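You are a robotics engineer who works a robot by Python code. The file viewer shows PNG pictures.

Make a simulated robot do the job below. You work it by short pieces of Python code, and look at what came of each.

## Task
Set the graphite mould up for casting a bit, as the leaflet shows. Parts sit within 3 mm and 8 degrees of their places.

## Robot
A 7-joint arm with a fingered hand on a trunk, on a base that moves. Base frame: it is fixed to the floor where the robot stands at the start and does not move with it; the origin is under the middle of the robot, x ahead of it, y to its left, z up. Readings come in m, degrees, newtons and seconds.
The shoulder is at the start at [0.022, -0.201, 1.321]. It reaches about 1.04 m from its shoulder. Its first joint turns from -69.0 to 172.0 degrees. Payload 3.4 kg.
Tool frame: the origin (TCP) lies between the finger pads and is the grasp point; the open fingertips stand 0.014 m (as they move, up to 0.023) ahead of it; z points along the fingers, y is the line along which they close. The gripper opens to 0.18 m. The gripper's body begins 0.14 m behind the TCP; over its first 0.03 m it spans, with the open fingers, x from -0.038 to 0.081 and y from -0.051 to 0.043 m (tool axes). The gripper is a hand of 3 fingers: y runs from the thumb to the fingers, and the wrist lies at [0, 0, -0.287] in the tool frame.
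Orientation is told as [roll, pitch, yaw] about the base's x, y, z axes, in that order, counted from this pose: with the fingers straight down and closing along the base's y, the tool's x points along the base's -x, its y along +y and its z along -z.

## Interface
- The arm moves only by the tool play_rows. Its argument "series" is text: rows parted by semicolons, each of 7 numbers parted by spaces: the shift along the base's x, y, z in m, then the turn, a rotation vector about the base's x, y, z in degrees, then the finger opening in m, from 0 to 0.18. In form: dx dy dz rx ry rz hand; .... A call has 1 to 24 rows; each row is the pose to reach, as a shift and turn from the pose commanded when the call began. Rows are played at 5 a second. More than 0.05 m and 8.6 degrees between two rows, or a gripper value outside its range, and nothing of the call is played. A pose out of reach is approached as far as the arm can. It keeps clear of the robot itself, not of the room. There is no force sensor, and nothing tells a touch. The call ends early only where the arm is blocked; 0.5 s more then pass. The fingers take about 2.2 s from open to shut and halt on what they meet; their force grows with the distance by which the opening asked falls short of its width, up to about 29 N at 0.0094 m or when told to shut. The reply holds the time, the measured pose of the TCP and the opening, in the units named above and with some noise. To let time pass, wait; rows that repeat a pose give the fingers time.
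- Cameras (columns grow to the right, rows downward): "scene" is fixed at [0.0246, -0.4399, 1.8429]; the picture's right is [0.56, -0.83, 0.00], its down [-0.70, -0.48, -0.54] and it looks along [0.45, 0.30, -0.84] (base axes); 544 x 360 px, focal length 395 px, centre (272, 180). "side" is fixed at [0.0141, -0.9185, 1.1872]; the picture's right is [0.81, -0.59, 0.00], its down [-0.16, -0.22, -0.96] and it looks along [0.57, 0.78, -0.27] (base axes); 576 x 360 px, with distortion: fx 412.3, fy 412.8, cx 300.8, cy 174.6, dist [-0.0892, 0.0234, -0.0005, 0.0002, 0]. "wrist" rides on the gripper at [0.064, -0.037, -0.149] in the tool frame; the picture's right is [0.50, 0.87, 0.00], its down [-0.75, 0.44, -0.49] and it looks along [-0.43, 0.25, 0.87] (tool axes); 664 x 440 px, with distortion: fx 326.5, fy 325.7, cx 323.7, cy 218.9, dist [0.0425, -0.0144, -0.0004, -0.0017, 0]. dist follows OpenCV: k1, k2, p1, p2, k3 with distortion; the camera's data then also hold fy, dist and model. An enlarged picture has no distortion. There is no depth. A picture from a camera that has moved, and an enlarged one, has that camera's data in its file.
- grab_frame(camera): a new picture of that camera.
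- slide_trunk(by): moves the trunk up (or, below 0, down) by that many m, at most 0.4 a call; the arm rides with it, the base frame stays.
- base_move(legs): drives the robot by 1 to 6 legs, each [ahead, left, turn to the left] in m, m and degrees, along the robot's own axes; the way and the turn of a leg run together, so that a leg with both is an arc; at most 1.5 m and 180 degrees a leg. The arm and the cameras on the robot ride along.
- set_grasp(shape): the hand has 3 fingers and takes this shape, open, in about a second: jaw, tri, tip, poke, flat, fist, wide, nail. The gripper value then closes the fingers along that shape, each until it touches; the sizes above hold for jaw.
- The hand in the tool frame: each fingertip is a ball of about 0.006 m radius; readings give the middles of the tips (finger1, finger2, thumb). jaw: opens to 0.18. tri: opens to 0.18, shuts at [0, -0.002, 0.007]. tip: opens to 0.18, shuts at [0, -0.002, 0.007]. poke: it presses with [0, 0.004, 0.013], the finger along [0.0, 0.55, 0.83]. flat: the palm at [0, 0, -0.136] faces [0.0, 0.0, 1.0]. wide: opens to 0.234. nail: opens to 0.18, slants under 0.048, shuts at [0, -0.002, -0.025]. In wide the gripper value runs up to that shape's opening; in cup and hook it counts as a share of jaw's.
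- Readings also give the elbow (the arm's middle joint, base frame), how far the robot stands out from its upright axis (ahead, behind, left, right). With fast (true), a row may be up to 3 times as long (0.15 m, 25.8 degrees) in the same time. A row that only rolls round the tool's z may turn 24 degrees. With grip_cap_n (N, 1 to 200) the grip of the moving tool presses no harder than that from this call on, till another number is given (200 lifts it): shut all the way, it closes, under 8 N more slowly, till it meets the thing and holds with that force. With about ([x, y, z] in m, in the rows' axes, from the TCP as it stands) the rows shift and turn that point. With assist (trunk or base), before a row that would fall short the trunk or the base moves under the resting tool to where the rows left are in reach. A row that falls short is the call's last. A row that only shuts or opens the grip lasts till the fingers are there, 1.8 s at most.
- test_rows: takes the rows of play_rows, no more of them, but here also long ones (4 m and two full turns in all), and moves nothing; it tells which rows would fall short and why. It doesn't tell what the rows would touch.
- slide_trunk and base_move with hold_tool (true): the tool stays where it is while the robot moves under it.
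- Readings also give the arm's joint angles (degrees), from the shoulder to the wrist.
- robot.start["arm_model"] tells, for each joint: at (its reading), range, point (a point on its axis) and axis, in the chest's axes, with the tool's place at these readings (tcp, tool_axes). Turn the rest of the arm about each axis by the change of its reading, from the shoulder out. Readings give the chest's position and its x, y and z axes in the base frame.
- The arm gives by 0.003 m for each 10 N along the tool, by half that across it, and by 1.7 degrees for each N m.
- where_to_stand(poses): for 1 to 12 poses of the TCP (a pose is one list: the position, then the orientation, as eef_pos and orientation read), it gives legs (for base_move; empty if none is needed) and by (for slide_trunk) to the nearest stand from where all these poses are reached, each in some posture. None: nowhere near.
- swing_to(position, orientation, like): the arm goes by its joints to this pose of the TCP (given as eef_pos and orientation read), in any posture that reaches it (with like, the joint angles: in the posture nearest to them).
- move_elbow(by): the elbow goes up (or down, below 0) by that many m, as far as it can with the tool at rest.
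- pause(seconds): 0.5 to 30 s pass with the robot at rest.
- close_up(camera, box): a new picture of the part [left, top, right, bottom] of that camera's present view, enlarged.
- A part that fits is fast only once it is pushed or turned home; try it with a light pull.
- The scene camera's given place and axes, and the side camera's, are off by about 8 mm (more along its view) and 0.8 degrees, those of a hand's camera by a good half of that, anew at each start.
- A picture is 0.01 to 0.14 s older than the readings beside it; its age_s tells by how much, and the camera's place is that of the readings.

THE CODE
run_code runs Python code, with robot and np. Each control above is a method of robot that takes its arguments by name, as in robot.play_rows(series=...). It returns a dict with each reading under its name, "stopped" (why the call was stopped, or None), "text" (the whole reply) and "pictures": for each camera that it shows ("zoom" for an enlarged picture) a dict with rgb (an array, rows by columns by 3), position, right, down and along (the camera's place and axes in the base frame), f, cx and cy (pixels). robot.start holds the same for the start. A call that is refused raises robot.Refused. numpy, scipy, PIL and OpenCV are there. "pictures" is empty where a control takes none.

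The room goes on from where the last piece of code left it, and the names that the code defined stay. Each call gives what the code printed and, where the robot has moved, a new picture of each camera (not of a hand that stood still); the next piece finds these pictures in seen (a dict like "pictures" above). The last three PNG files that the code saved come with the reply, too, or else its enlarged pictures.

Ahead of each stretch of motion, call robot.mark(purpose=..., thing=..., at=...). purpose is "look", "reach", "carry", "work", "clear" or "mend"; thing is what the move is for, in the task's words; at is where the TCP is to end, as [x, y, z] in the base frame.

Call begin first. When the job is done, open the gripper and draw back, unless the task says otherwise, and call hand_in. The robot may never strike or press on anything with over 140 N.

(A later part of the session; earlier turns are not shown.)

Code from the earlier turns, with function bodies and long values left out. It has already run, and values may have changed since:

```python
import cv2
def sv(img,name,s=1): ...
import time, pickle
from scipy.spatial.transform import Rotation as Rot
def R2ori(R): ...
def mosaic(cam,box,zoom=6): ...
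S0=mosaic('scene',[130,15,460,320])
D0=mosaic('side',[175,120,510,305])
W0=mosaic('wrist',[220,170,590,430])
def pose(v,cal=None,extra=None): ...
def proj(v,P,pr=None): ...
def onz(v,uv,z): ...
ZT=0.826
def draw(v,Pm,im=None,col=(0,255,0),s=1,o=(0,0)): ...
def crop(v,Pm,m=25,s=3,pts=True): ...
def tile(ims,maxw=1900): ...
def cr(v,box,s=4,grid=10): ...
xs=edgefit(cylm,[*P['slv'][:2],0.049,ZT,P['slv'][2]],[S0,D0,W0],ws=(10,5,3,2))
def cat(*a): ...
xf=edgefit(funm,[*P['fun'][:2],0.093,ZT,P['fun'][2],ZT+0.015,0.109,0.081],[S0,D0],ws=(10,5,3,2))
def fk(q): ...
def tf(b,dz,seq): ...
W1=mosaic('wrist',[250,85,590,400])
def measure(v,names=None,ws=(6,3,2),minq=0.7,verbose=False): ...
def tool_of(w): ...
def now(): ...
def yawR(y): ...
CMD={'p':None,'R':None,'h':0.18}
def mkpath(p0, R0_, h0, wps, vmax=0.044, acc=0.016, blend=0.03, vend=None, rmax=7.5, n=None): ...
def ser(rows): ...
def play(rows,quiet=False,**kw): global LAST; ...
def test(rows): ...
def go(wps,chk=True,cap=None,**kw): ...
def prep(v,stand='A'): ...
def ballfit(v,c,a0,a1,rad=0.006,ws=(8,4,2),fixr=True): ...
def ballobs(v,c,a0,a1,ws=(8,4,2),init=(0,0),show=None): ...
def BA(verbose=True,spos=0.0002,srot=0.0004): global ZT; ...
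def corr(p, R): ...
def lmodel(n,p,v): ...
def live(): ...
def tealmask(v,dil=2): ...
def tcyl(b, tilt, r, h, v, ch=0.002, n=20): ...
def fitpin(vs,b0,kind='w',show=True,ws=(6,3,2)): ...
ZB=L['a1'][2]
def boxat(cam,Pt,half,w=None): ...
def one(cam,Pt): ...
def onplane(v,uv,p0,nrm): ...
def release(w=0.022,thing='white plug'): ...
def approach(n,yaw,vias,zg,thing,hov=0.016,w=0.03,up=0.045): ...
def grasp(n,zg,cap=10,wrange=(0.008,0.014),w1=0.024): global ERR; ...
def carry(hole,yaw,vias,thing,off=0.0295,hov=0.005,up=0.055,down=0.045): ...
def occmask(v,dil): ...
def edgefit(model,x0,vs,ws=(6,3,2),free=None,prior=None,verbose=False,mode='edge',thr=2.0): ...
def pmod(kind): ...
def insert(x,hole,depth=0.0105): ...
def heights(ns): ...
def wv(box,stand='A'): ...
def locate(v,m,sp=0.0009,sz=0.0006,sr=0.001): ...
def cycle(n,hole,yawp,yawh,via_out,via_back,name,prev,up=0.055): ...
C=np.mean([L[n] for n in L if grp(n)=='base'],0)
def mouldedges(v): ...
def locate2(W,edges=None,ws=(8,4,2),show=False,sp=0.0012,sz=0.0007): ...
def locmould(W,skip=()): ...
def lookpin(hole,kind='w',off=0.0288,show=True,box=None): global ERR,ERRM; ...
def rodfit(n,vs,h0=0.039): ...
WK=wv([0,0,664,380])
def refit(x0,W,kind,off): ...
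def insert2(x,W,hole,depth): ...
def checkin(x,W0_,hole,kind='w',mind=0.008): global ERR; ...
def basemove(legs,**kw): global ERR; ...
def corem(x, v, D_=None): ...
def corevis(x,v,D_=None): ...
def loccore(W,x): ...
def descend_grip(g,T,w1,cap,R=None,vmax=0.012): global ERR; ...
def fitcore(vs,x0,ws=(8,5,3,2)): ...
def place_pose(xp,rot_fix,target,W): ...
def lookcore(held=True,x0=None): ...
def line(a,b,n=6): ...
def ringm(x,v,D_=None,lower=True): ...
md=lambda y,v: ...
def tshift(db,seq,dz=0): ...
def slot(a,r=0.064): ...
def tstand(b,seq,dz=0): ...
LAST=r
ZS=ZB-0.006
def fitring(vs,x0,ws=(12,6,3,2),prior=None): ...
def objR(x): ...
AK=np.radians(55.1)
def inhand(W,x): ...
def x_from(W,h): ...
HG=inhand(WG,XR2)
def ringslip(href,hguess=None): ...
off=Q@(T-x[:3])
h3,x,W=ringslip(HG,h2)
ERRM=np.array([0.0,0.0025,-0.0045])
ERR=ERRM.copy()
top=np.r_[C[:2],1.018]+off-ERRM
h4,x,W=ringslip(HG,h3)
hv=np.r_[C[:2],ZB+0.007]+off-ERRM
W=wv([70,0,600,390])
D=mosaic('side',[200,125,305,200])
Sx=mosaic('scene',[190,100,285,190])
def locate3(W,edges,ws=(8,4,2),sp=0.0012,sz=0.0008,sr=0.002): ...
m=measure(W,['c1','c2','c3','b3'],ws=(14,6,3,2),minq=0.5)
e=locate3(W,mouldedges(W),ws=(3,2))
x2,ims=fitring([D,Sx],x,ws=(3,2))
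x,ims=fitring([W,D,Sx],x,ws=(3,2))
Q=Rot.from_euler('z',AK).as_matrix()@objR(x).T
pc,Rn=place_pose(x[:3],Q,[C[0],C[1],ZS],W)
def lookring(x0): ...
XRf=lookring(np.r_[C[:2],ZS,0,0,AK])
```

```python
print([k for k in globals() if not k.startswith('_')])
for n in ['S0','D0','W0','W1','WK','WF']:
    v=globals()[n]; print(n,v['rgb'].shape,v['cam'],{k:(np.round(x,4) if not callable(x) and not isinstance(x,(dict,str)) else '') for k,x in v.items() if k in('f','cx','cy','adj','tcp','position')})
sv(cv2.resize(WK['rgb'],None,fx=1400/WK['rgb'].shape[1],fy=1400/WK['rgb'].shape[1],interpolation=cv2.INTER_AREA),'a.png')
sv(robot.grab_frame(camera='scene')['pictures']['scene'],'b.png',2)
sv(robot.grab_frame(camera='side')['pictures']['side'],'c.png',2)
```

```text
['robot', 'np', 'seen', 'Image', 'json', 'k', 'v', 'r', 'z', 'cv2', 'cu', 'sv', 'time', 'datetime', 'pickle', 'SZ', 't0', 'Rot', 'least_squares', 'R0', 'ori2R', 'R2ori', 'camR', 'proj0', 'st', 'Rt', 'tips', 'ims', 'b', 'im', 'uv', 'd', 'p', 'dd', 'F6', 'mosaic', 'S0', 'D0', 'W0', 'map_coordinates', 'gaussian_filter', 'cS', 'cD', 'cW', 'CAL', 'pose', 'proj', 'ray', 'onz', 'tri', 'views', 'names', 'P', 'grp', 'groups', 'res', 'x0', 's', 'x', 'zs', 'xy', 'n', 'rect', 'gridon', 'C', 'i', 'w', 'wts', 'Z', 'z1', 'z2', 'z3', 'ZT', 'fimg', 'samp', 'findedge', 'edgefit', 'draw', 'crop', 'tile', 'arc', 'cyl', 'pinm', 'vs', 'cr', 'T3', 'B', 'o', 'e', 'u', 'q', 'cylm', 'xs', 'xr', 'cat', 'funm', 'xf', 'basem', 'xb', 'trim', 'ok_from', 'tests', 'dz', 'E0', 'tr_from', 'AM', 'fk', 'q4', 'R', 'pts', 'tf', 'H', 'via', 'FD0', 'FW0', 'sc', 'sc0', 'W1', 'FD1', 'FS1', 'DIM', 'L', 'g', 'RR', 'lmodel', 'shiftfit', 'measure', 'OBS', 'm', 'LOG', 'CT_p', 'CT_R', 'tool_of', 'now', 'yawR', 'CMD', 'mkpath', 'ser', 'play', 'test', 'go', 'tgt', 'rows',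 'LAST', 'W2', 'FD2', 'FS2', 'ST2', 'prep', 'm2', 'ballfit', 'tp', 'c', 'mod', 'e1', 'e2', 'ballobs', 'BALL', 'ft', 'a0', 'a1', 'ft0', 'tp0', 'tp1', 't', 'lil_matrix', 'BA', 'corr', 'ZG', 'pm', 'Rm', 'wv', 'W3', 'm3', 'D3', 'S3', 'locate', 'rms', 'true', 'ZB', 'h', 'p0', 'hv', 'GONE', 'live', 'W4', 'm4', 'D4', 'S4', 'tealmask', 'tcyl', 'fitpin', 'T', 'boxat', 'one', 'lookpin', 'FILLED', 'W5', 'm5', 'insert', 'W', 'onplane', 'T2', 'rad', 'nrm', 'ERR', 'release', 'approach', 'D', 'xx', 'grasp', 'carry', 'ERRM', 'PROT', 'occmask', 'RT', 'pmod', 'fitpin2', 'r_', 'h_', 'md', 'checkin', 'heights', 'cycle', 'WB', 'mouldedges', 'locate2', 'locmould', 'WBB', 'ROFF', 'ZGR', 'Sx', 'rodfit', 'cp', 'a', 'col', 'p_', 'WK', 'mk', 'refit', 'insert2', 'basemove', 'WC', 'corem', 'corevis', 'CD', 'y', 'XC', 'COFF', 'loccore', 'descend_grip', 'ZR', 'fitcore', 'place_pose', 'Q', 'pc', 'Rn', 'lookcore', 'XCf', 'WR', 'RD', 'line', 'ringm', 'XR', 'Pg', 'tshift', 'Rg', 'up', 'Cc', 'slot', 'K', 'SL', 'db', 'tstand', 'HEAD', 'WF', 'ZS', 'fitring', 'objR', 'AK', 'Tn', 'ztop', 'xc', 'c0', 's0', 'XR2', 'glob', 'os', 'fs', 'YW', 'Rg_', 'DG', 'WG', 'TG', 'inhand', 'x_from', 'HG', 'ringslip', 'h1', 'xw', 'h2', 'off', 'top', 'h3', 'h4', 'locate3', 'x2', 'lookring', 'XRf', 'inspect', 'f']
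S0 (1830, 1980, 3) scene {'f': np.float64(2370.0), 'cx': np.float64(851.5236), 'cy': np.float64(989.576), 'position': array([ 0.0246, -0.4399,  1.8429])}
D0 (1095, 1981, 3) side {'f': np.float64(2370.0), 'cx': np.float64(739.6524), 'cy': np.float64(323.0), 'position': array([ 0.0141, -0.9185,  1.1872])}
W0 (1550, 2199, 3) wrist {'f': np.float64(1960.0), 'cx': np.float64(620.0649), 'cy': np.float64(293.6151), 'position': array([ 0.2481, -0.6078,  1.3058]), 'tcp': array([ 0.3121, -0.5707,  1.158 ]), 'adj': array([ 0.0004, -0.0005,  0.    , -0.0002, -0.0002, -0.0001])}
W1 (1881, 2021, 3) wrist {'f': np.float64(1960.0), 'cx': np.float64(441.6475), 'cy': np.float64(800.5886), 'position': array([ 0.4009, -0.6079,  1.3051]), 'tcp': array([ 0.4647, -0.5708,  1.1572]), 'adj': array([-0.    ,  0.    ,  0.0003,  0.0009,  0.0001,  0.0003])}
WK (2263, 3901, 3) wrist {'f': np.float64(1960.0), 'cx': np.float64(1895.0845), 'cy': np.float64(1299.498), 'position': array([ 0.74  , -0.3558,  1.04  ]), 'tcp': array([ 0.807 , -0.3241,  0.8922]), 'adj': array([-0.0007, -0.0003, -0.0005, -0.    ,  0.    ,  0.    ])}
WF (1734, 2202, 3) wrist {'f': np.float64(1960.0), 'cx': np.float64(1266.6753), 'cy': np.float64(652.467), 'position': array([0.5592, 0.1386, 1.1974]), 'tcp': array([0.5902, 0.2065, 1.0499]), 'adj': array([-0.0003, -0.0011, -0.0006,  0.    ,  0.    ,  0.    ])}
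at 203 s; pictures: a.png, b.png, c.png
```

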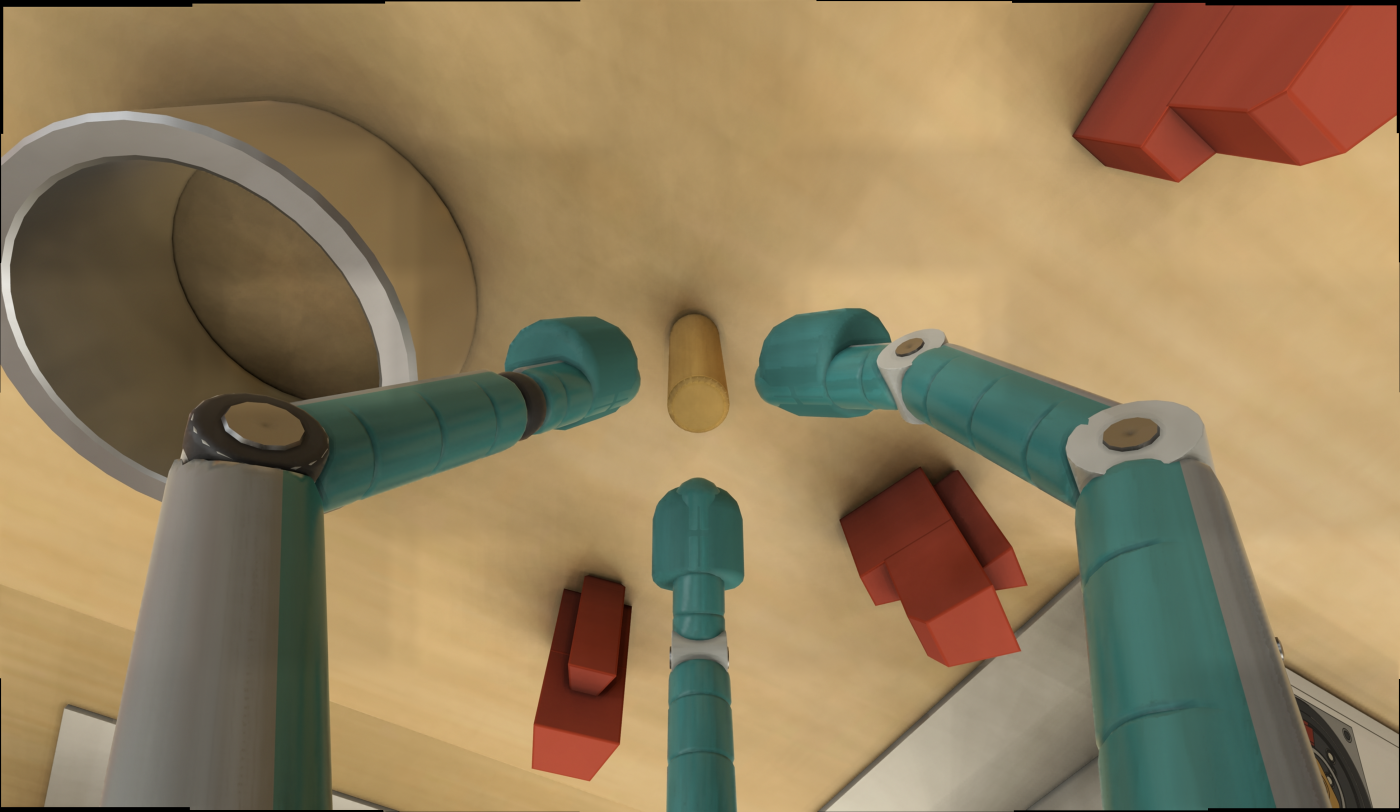

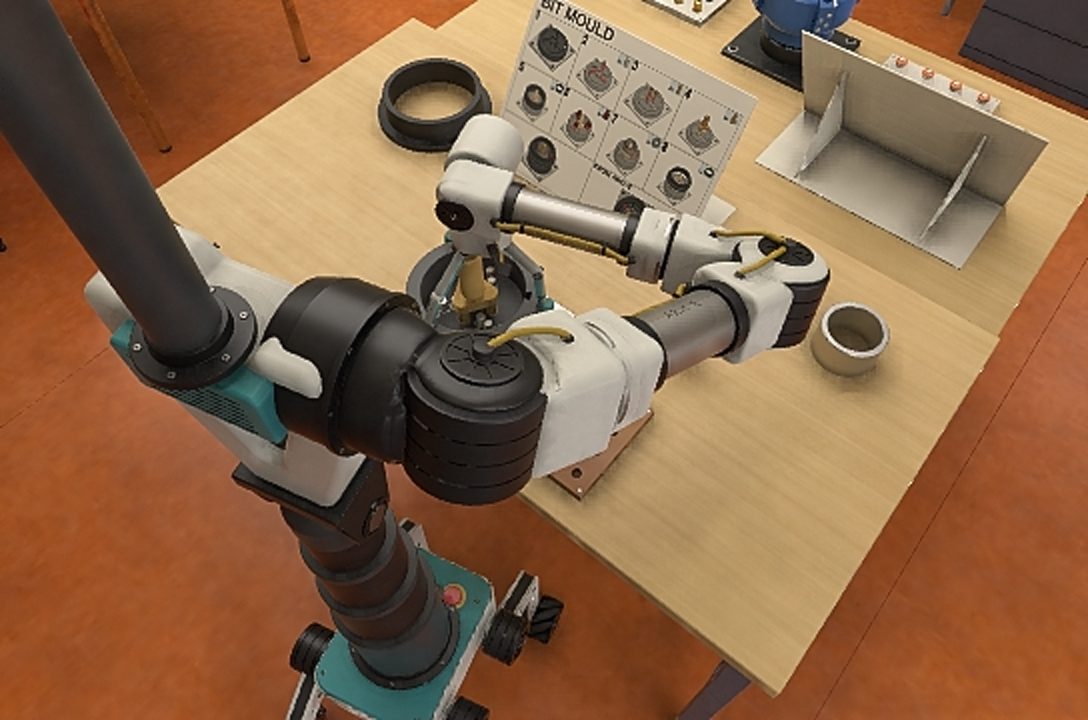

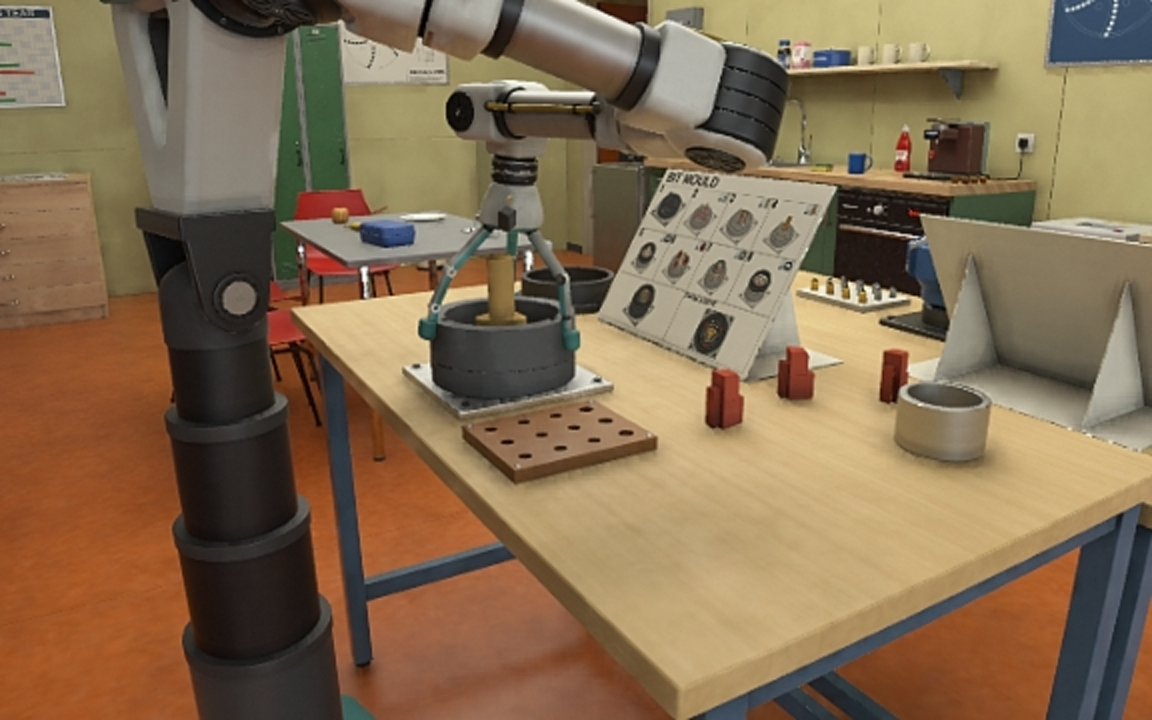

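```python
from scipy.spatial import ConvexHull
# dims: H, w0, ut, uc, zc, zl, ul, wl, ub, wn, wb, ht
BD=np.array([0.065,0.01375,-0.020,-0.025,0.0585,0.0325,-0.034,0.0065,0.0103,0.0044,0.00775,0.048])
def blkparts(D_):
    H_,w0,ut,uc,zc,zl,ul,wl,ub,wn,wb,ht=D_
    w=lambda u: w0+(wl-w0)*u/ul
    sym=lambda pts:[(u,s*e,z) for u,e,z in pts for s in(1,-1)]
    lo=sym([(0,w0,0),(0,w0,zl),(ul,wl,0),(ul,wl,zl)])
    hi=sym([(0,w0,zl),(0,w0,H_),(ut,w(ut),H_),(uc,w(uc),zc),(uc,w(uc),zl)])
    te=sym([(0,wn,0.002),(0,wn,ht),(ub,wb,0.002),(ub,wb,ht)])
    E=[]
    prof=[(0,0),(0,H_),(ut,H_),(uc,zc),(uc,zl),(ul,zl),(ul,0),(0,0)]
    for s in(1,-1):
        for (a,b),(c,d) in zip(prof,prof[1:]): E.append(((a,s*w(a),b),(c,s*w(c),d)))
        E+=[((ub,s*wb,0.003),(ub,s*wb,ht)),((0,s*wn,ht),(ub,s*wb,ht))]
    for a,b in prof[1:-1]:
        if (a,b)!=(uc,zl): E.append(((a,w(a),b),(a,-w(a),b)))
    E.append(((ub,wb,ht),(ub,-wb,ht)))
    return [np.array(q) for q in(lo,hi,te)],E
NE=[max(4,int(np.linalg.norm(np.subtract(a,b))/0.003)) for a,b in blkparts(BD)[1]]
def blkloc(D_=None):
    return cat(*[line(a,b,n) for (a,b),n in zip(blkparts(BD if D_ is None else D_)[1],NE)])
def blkm(x,v=None,D_=None):
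    Pm,Tm=blkloc(D_); R_=objR(x); return Pm@R_.T+x[:3],Tm@R_.T
def blkvis(x,v,Pw=None):
    R_=objR(x); cp=R_.T@(pose(v)[0]-x[:3]); Pm=blkloc()[0] if Pw is None else (Pw-x[:3])@R_; ok=np.ones(len(Pm),bool)
    d=cp-Pm; d/=np.linalg.norm(d,axis=1)[:,None]
    for q in blkparts(BD)[0]:
        eq=ConvexHull(q).equations
        for t in np.linspace(0.0006,0.08,100):
            ok&=~((((Pm+t*d)@eq[:,:3].T+eq[:,3])<-0.00008).all(1))
    return ok
def fitblk(vs,x0,ws=(10,6,3,2),free=(0,1,5),prior=None,extra=None,thr=1.0):
    x=np.array(x0,float)
    for w in ws:
        for v in vs:
            tealmask(v,4); vis=blkvis(x,v)
            if extra: vis&=extra(x,v)
            v['mask']=(lambda tm,vis:(lambda Pm,uv: tm(Pm,uv)&vis))(v['mask'],vis); v['vis']=vis
        x=edgefit(blkm,x,vs,ws=(w,),free=list(free),prior=prior,thr=thr)
    ims=[]
    for v in vs:
        v.pop('mask')
        try:
            Pm=blkm(x)[0][v['vis']]; sp=np.ptp(proj(v,Pm),axis=0).max(); ims.append(crop(v,Pm,m=15,s=1 if sp>330 else 2))
        except Exception as e: pass
    return x,ims
XK={'k1':np.r_[0.6766,-0.2405,ZT,0,0,np.radians(170.8)],'k2':np.r_[0.8237,-0.2193,ZT,0,0,np.radians(143.2)],'k3':np.r_[0.9185,-0.3117,ZT,0,0,np.radians(186.3)]}
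al=[]
for k in XK:
    x,ims=fitblk([S0,D0,W0,W1],XK[k]); print(k,x[:3],np.degrees(x[5]))
    XK[k]=x; al+=ims
    x2,ims=fitblk([WK],x,ws=(25,12,6,3,2)); print('  WK',x2[:3],np.degrees(x2[5])); al+=ims
sv(tile(al),'a.png')
```

```text
k1 [ 0.677  -0.2403  0.8217] 170.61914149714963
  WK [ 0.6765 -0.2408  0.8217] 170.56399493081412
k2 [ 0.8243 -0.2188  0.8217] 144.3246561995178
  WK [ 0.8241 -0.2187  0.8217] 144.0337129333383
k3 [ 0.9194 -0.312   0.8217] 185.23323652706134
  WK [ 0.9196 -0.3118  0.8217] 187.58073666984393
at 203 s; pictures: none, as the robot has not moved
```

View a.png

```text
The path a.png is not an absolute path, it should start with `/`. Maybe you meant /a.png?
```

```python
import os
print(os.getcwd(), os.path.getmtime('a.png'), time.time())
sv(tile(al),'d.png')
```

```text
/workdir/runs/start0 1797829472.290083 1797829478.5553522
at 203 s; pictures: none, as the robot has not moved
```

```python
T_=tile(al); print(T_.shape,[i.shape for i in al])
def fitw(im,w=1500,h=1300):
    s=min(1,w/im.shape[1],h/im.shape[0]); return cv2.resize(im,None,fx=s,fy=s,interpolation=cv2.INTER_AREA) if s<1 else im
sv(fitw(T_),'a.png')
```

```text
(2077, 1826, 3) [(290, 228, 3), (394, 278, 3), (470, 322, 3), (478, 392, 3), (508, 911, 3), (286, 244, 3), (364, 270, 3), (472, 314, 3), (480, 362, 3), (547, 530, 3), (284, 220, 3), (368, 230, 3), (454, 238, 3), (462, 246, 3), (544, 295, 3)]
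at 203 s; pictures: a.png
```

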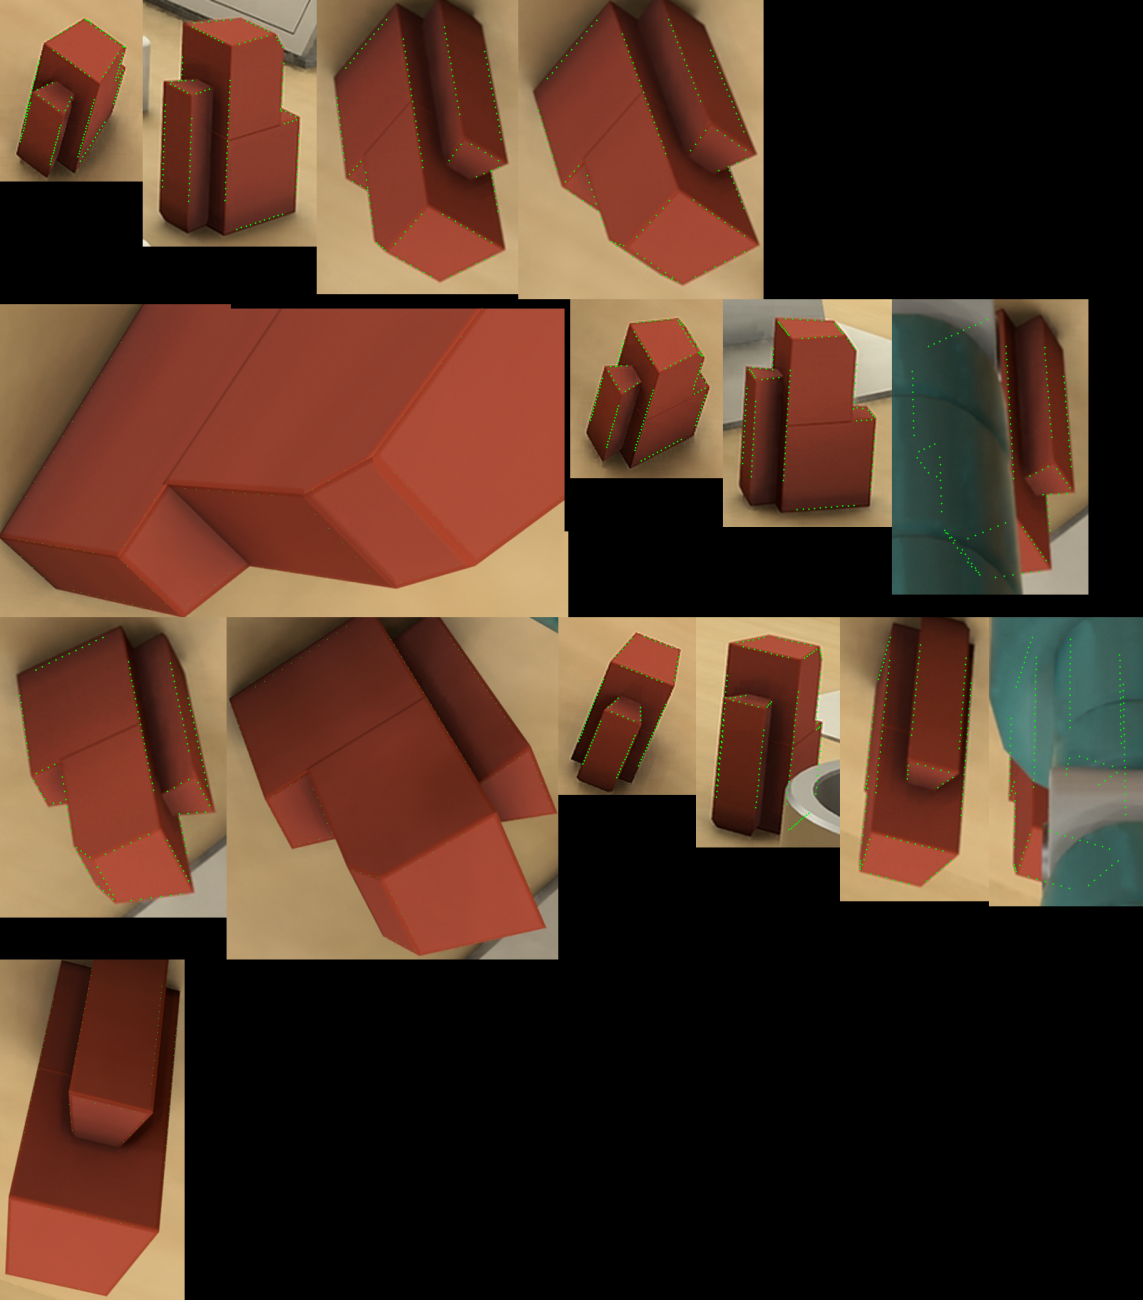

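```python
ks=list(XK)
def allm(y,v):
    return cat(*[blkm(np.r_[y[3*i],y[3*i+1],ZT,0,0,y[3*i+2]],v,y[9:]) for i in range(3)])
y=np.r_[np.concatenate([XK[k][[0,1,5]] for k in ks]),BD]
vs=[S0,D0,W0,W1,WK]
for v in vs:
    tealmask(v,4); vis=np.concatenate([blkvis(XK[k],v) for k in ks]); v['mask']=(lambda tm,vis:(lambda Pm,uv: tm(Pm,uv)&vis))(v['mask'],vis)
y=edgefit(allm,y,vs,ws=(6,4,3,2),thr=1.0,verbose=True)
for v in vs: v.pop('mask')
print((y[9:]*1000).round(2)); 
for i,k in enumerate(ks): print(k,y[3*i:3*i+2],np.degrees(y[3*i+2]))
BD=y[9:].copy()
for i,k in enumerate(ks): XK[k]=np.r_[y[3*i],y[3*i+1],ZT,0,0,y[3*i+2]]
ims=[]
for k in ks:
    Pm=blkm(XK[k])[0][blkvis(XK[k],WK)]; ims.append(crop(WK,Pm,s=2))
sv(fitw(tile(ims,3000)),'a.png')
print(xs,xf)
```

```text
n 1833 med 0.2649458061515604
[ 65.55  13.94 -20.11 -24.64  59.89  33.48 -33.97   6.94  10.76   4.52   8.26  48.5 ]
k1 [ 0.6765 -0.2407] 170.830885952225
k2 [ 0.8236 -0.2193] 144.20641030282886
k3 [ 0.919 -0.312] 185.60436019480028
[ 0.8361 -0.4373  0.0495  0.8262  0.8849] [0.901  0.4206 0.092  0.8254 0.8813 0.8408 0.1083 0.0814]
at 203 s; pictures: a.png
```

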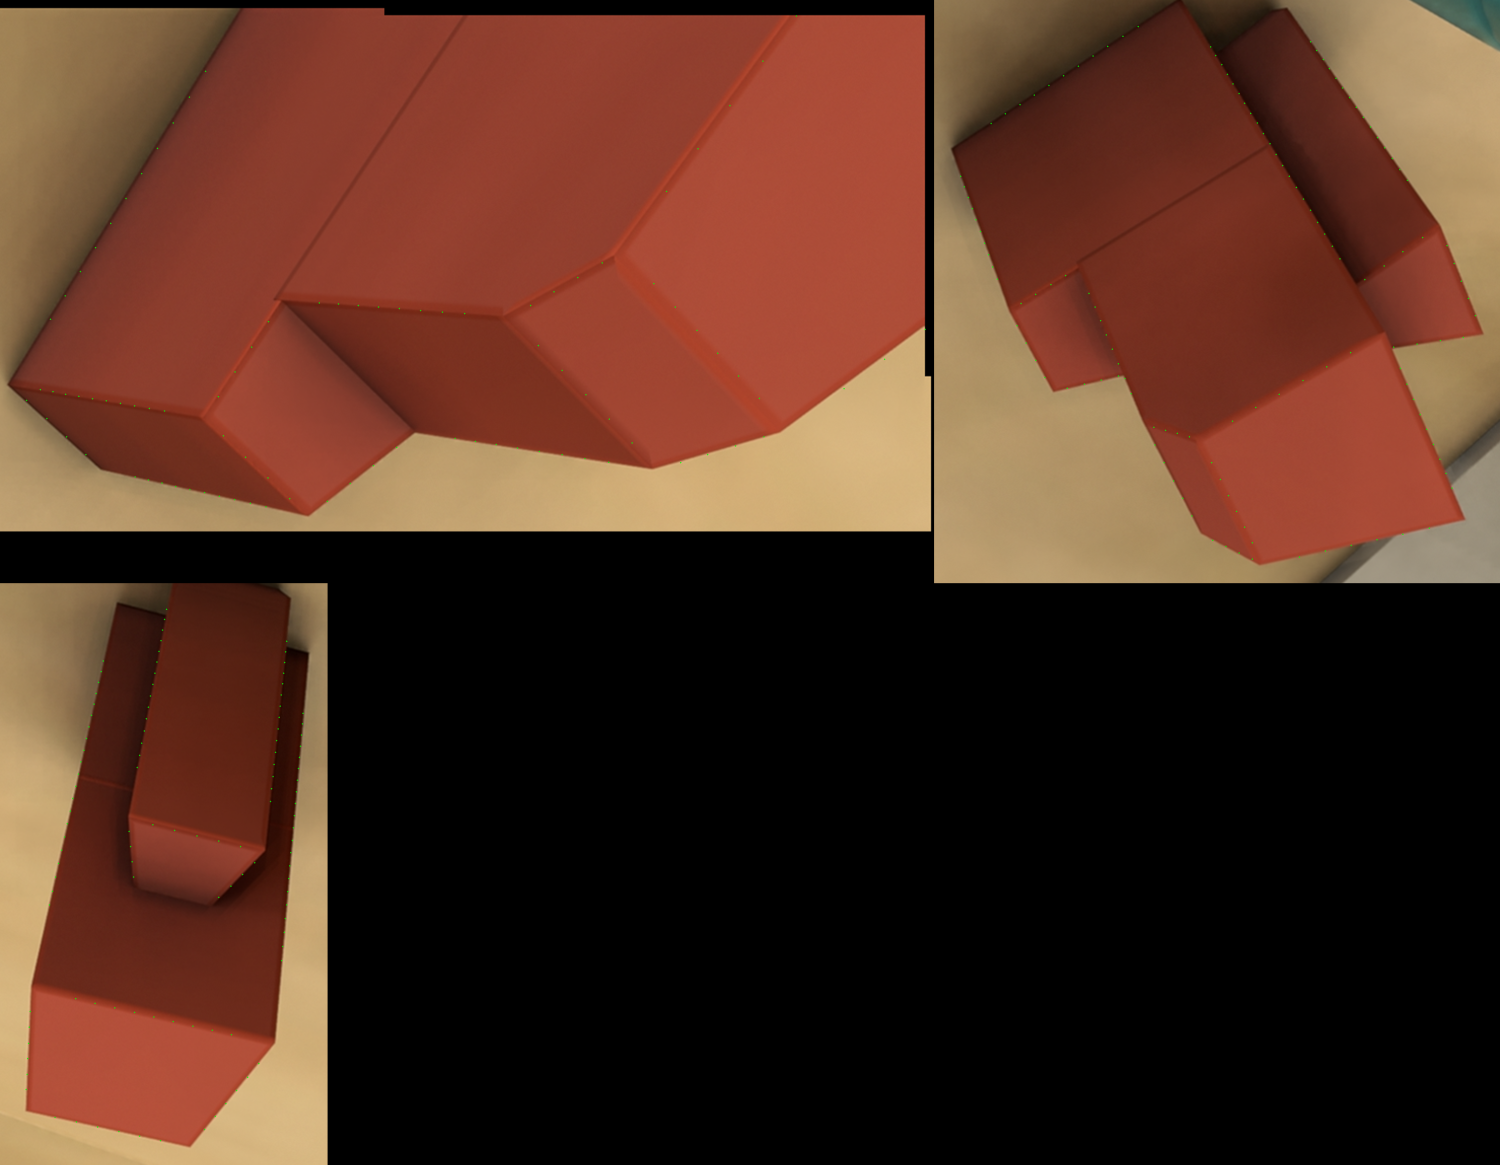

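```python
UG=-0.0119
def gpos(x,dz=0.0665): return x[:3]+objR(x)@np.array([UG,0,dz])
g=gpos(XK['k1']); yk=np.degrees(XK['k1'][5])-150; print(g,yk)
p=CMD['p'].copy()
wps=[(p+[0,0,0.035],CMD['R'],0.228),(p+[0,0,0.085],None,0.228),((0.60,-0.06,0.99),yawR(24),0.20),(g+[0,0,0.085]-ERR,yawR(yk),0.056),(g+[0,0,0.026]-ERR,yawR(yk),0.052)]
rows=mkpath(p,CMD['R'],0.228,wps,vmax=0.036,acc=0.010)
print(test(rows),len(rows))
for r_ in rows: print(r_[0].round(3),R2ori(r_[1]).round(1),round(r_[2],3))
assert 'every row' in test(rows)
release(0.228,'slotted graphite ring')
print(LAST['width'],LAST['fingertips'])
assert LAST['width']>0.222
robot.mark(purpose='reach',thing='first red block',at=list(map(float,g)))
play(rows); print(LAST['fingertips'])
```

```text
[ 0.6883 -0.2426  0.8882] 20.830885952225003
every row is in reach 19
[0.552 0.051 0.908] [ 6.7 -0.3 26.3] 0.228
[0.552 0.051 0.924] [ 6.7 -0.3 26.3] 0.228
[0.552 0.051 0.95 ] [ 6.2 -0.3 26.2] 0.228
[0.552 0.05  0.973] [ 5.3 -0.2 25.8] 0.228
[0.556 0.043 0.985] [ 4.5 -0.2 25.6] 0.227
[0.563 0.025 0.988] [ 3.7 -0.1 25.3] 0.222
[ 0.575 -0.002  0.988] [ 2.5 -0.1 24.9] 0.215
[ 0.589 -0.034  0.989] [ 1.1 -0.  24.4] 0.206
[ 0.603 -0.067  0.989] [ 0.1 -0.  23.9] 0.195
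[ 0.618 -0.099  0.987] [ 0.  -0.  23.3] 0.17
[ 0.634 -0.13   0.985] [ 0.  -0.  22.8] 0.145
[ 0.649 -0.162  0.983] [ 0.  -0.  22.2] 0.12
[ 0.664 -0.194  0.981] [ 0.  -0.  21.7] 0.096
[ 0.677 -0.221  0.979] [ 0.   0.  21.3] 0.075
[ 0.685 -0.238  0.976] [ 0.  0. 21.] 0.06
[ 0.688 -0.245  0.963] [ 0.   0.  20.8] 0.055
[ 0.688 -0.245  0.941] [ 0.   0.  20.8] 0.054
[ 0.688 -0.245  0.925] [ 0.   0.  20.8] 0.052
[ 0.688 -0.245  0.919] [ 0.   0.  20.8] 0.052
0.2271 [[0.1038, 0.0614, -0.0091], [-0.1045, 0.0594, -0.0085], [0.0007, -0.121, -0.008]]
t 208.8 rows 19 tcp [ 0.6891 -0.2426  0.9139] ori [-0.    0.12 21.02] err mm [ 0.8  2.5 -4.8] w 0.0464 q [72.6, 64.9, -87.8, 122.0, 75.9, -82.6, -43.0] chest z 1.3174
[[0.0229, 0.0122, 0.007], [-0.0231, 0.0131, 0.0057], [-0.0003, -0.0295, 0.0068]]
at 209 s; pictures: scene, wrist, side
```

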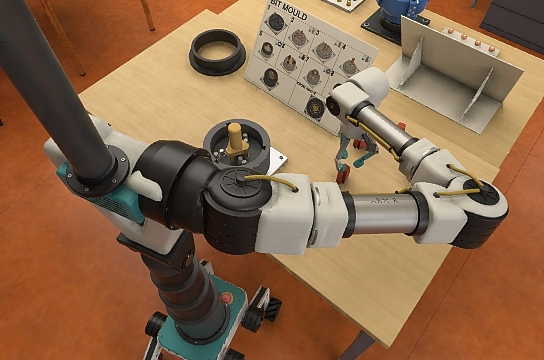

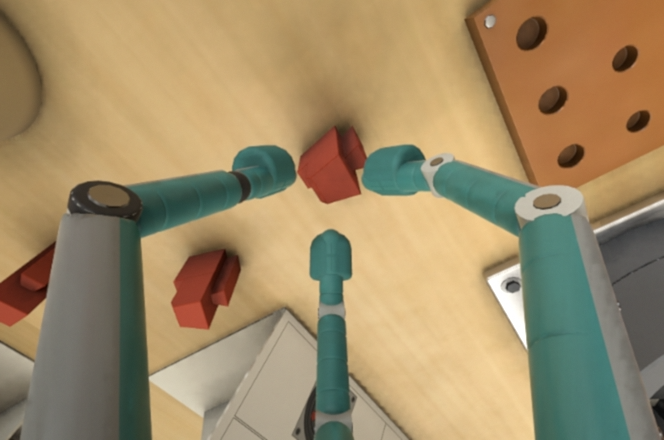

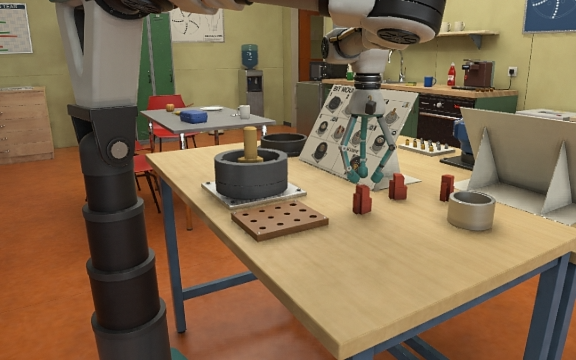

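```python
def blkedges(v,ks):
    out=[]
    for k in ks:
        Pm,Tm=blkm(XK[k]); vis=blkvis(XK[k],v); out.append((Pm[vis],Tm[vis]))
    return cat(*out)
W=wv([160,100,400,340]); e=locate2(W,blkedges(W,['k1','k2']),ws=(20,10,5,3,2)); T=W['tcp']+e[:3]
print(T,(T-CMD['p'])*1000)
e=locate3(W,blkedges(W,['k1','k2']),ws=(4,2)); T=W['tcp']+e[:3]; print(T,(T-CMD['p'])*1000,np.degrees(e[3:]))
sv(fitw(draw(W,blkedges(W,['k1','k2'])[0])),'a.png')
r=robot.grab_frame(camera='wrist'); print(r.get('fingertips'),r.get('width'))
XRf2=lookring(XRf)
```

```text
[ 0.6887 -0.2434  0.914 ] [ 0.4017  1.6502 -4.6825]
[ 0.6887 -0.2434  0.9139] [ 0.3767  1.664  -4.7542] [ 0.0025 -0.0423  0.0002]
None None
[ 0.2943 -0.4777  0.2196] [-0.0153  0.0006 55.0509]
at 209 s; pictures: a.png, b.png
```

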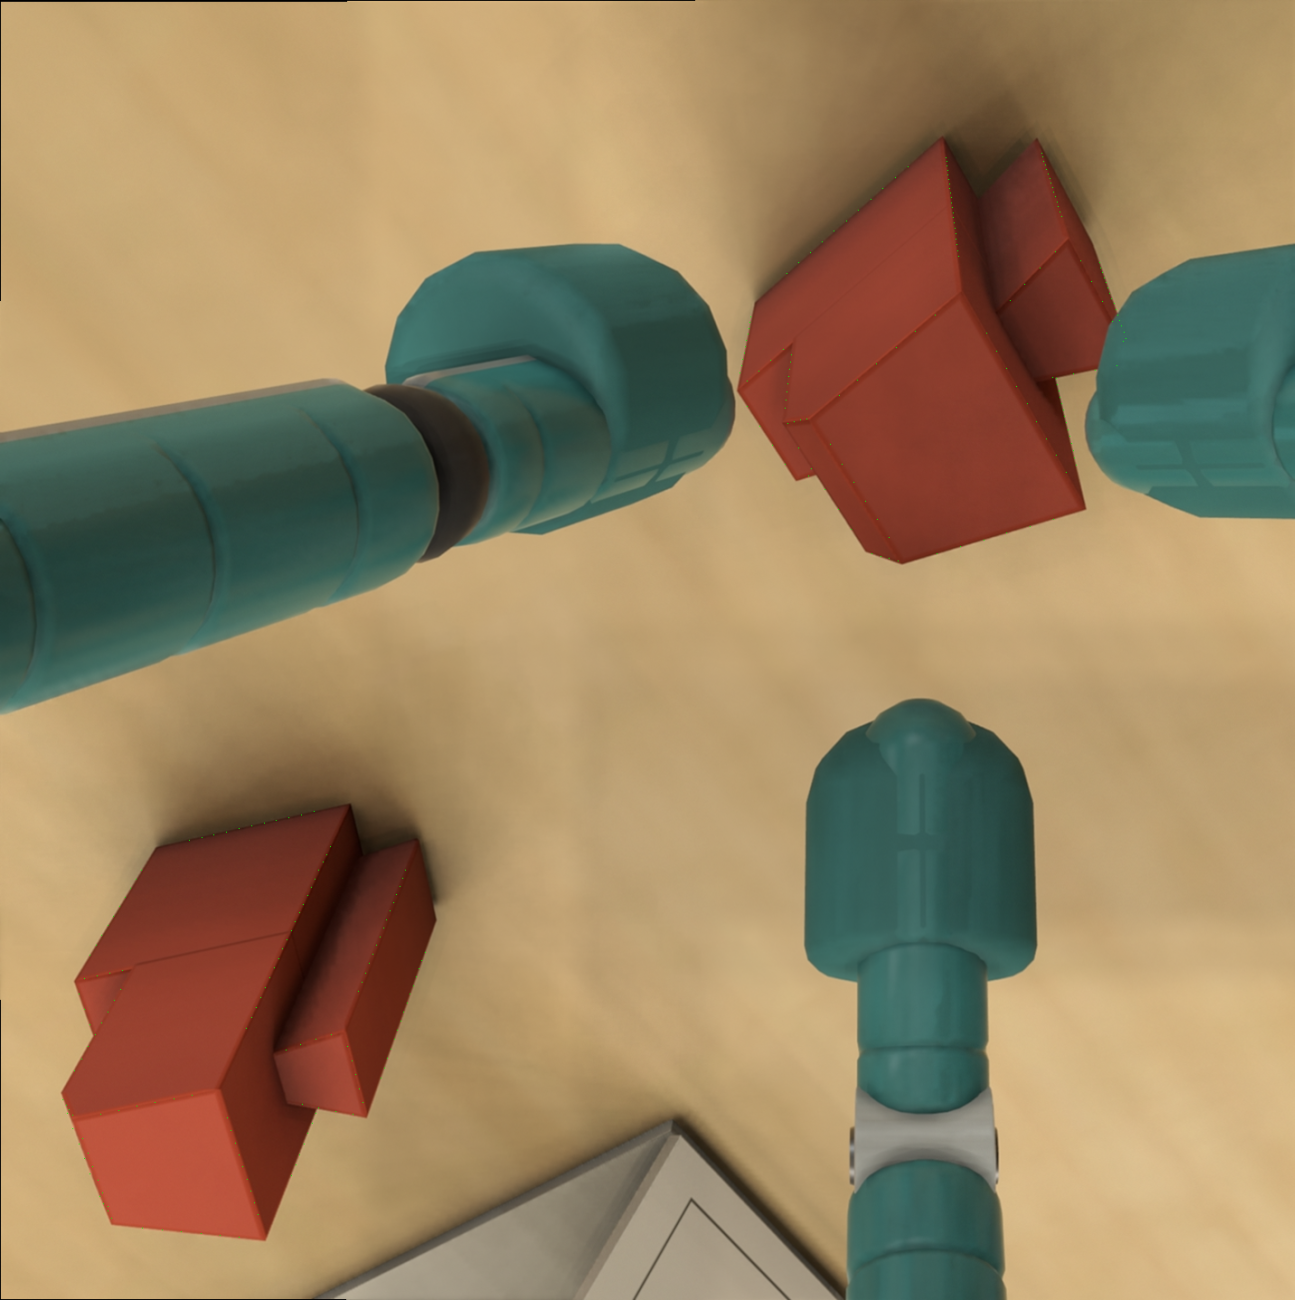

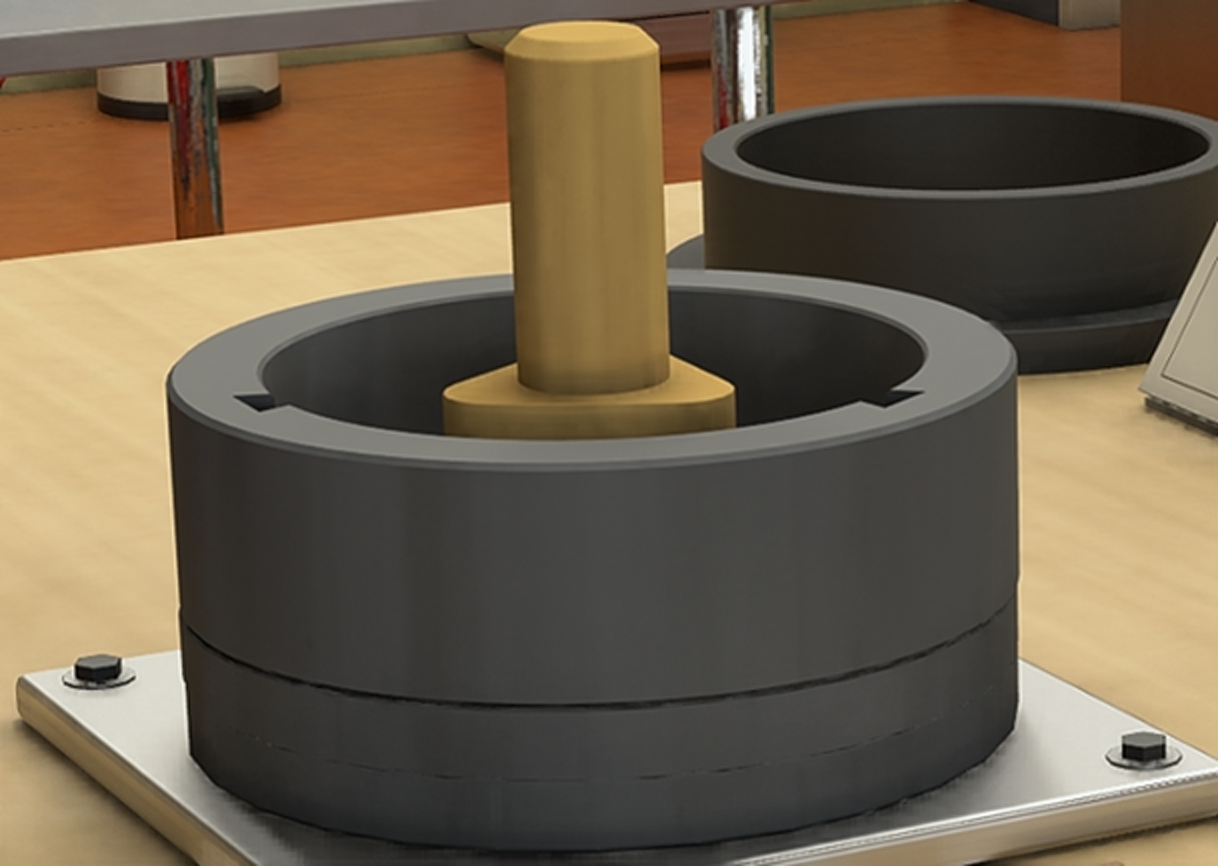

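```python
s_=W['rgb'].shape[0]/1300
Rt=Rot.from_rotvec(W['adj'][3:]).as_matrix()@W['Rt']
for n,uv in dict(f1=(1140,422),f2=(921,753),th=(681,410)).items():
    q=onz(W,np.array(uv)*s_,T[2]-0.007); t_=Rt.T@(q-T); print(n,(t_*1000).round(1),np.hypot(*t_[:2]).round(4))
print(R2ori(Rt))
```

```text
f1 [19.9 11.6  7. ] 0.0231
f2 [-21.6  12.6   7. ] 0.025
th [ -0.2 -25.8   7. ] 0.0258
[-0.0139  0.0774 21.0162]
at 209 s; pictures: none, as the robot has not moved
```

```python
r=robot.grab_frame(camera='wrist'); print({k:v for k,v in r.items() if k!='pictures'})
print(robot.test_rows(series='0 0 0 0 0 0 0.05'))
print(W['rgb'].shape, s_)
sv(cr(W,[700,350,1400,1000],s=2,grid=50),'a.png')
```

```text
{'stopped': None, 'text': 'taken', 'taken': ''}
{'stopped': None, 'text': 'every row is in reach\nfingertips at the last pose, as now bent (base frame): [[0.664, -0.239, 0.908], [0.708, -0.221, 0.909], [0.7, -0.27, 0.908]]', 'every row is in reach': '', 'fingertips at the last pose, as now bent (base frame)': [[0.664, -0.239, 0.908], [0.708, -0.221, 0.909], [0.7, -0.27, 0.908]], 'pictures': {}}
(1438, 1432, 3) 1.106153846153846
at 209 s; pictures: scene, wrist, side, a.png
```

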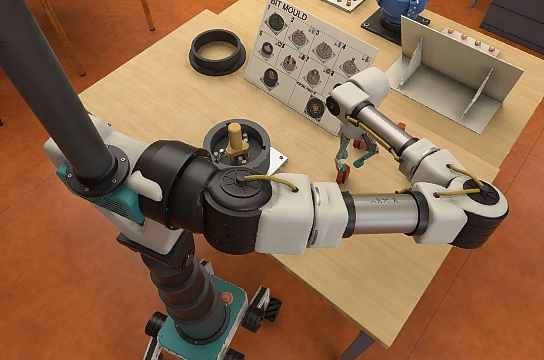

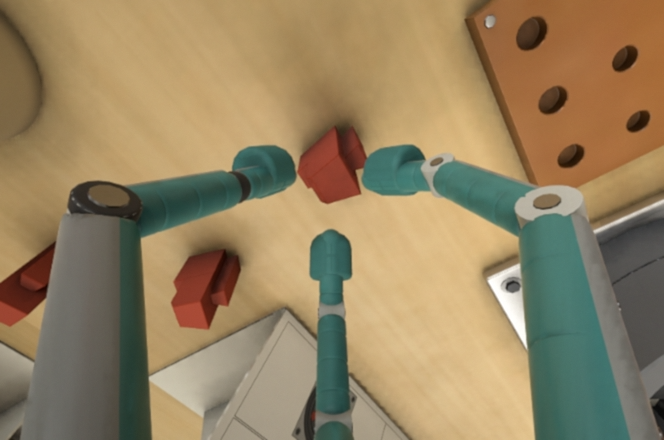

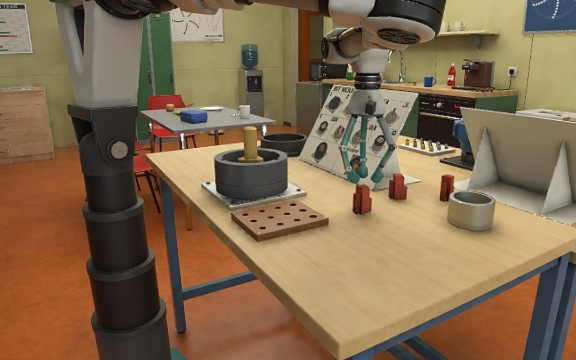

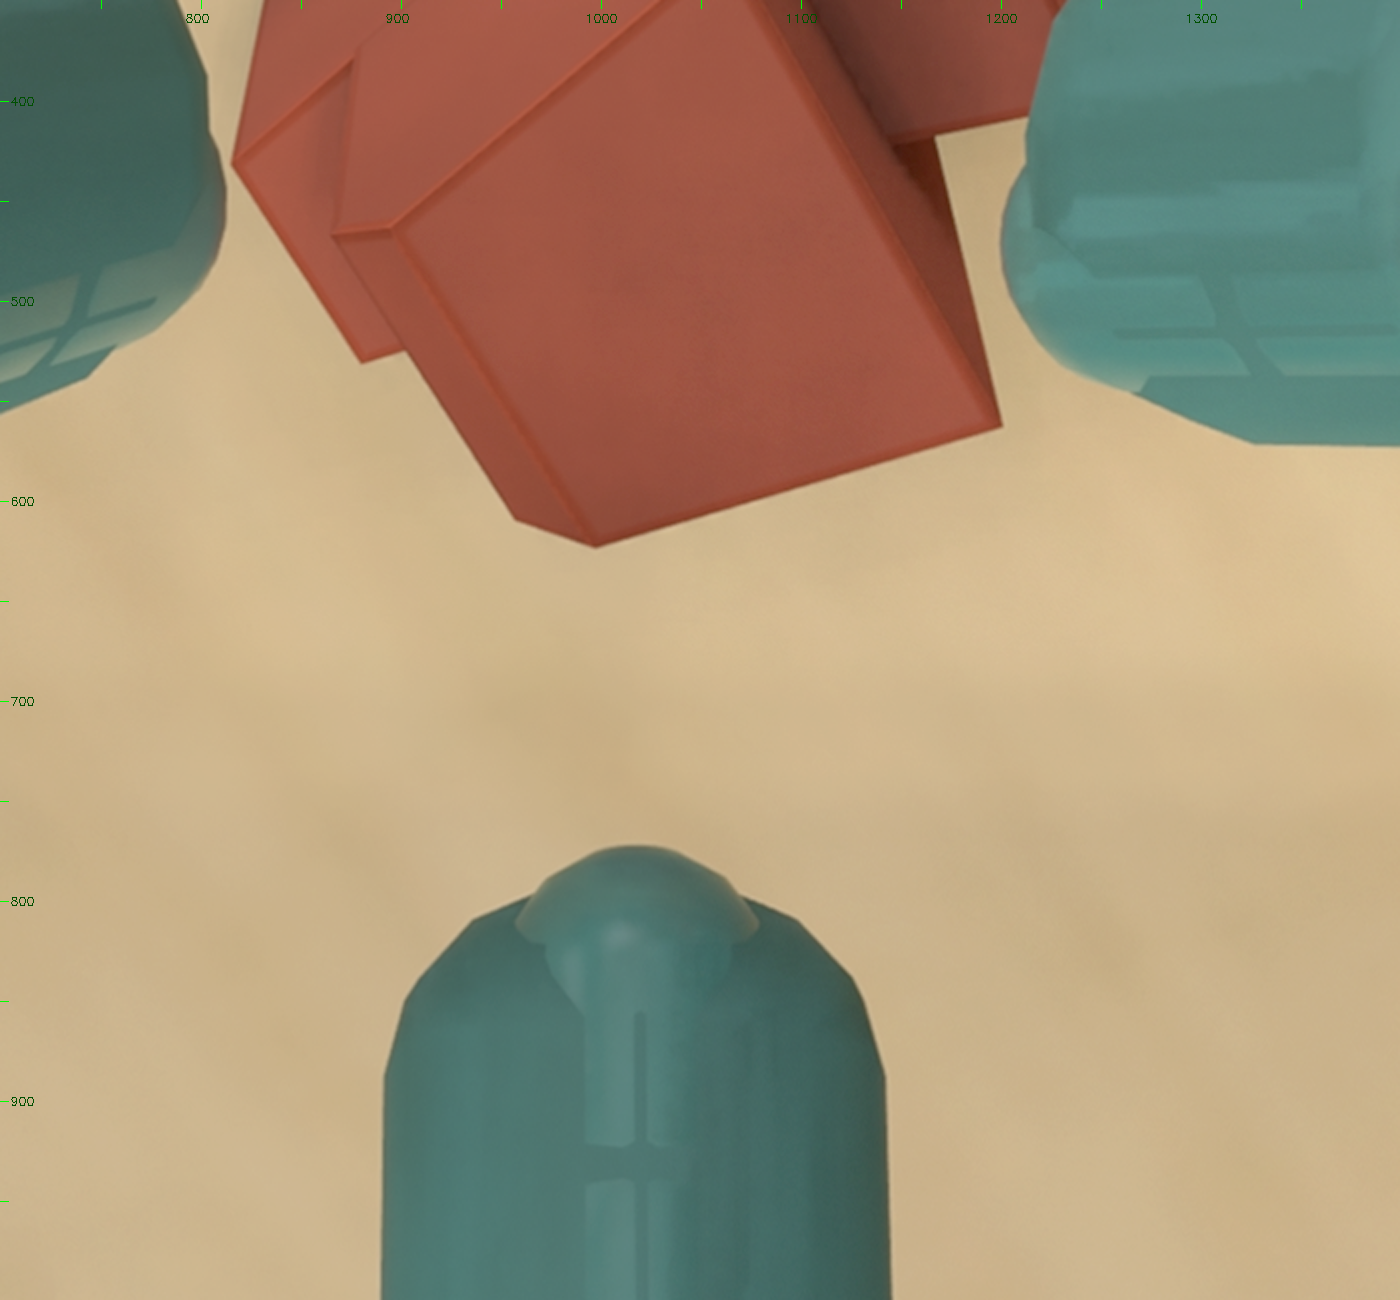

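```python
descend_grip(g,T,0.044,16,R=yawR(yk-0.15)); print(LAST['fingertips'])
W=wv([160,100,400,340]); e=locate2(W,blkedges(W,['k2']),ws=(20,10,5,3,2)); T=W['tcp']+e[:3]; print(T,(T-CMD['p'])*1000)
D=one('side',XK['k1'][:3]+[0,0,0.04]); Sx=one('scene',XK['k1'][:3]+[0,0,0.04])
x,ims=fitblk([W,D,Sx],XK['k1'],ws=(14,8,4,2),free=range(6))
print((x[:3]-XK['k1'][:3])*1000,np.degrees(x[3:]-XK['k1'][3:]))
sv(fitw(tile(ims)),'a.png'); sv(D,'b.png',2)
```

```text
t 211.9 rows 5 tcp [ 0.6891 -0.2409  0.8878] ori [ 0.02  0.16 20.6 ] err mm [ 1.2  3.3 -5.1] w 0.0224 q [70.1, 64.0, -88.8, 120.5, 73.3, -80.3, -42.5] chest z 1.3174
[[0.0127, 0.0074, 0.0064], [-0.0135, 0.0087, 0.0072], [0.0003, -0.0157, 0.0061]]
[ 0.6885 -0.2419  0.8884] [ 0.5621  2.3564 -4.4776]
[ 0.1603 -0.6075  0.7304] [-0.634   0.6141  1.3705]
at 212 s; pictures: scene, wrist, side, a.png, b.png
```

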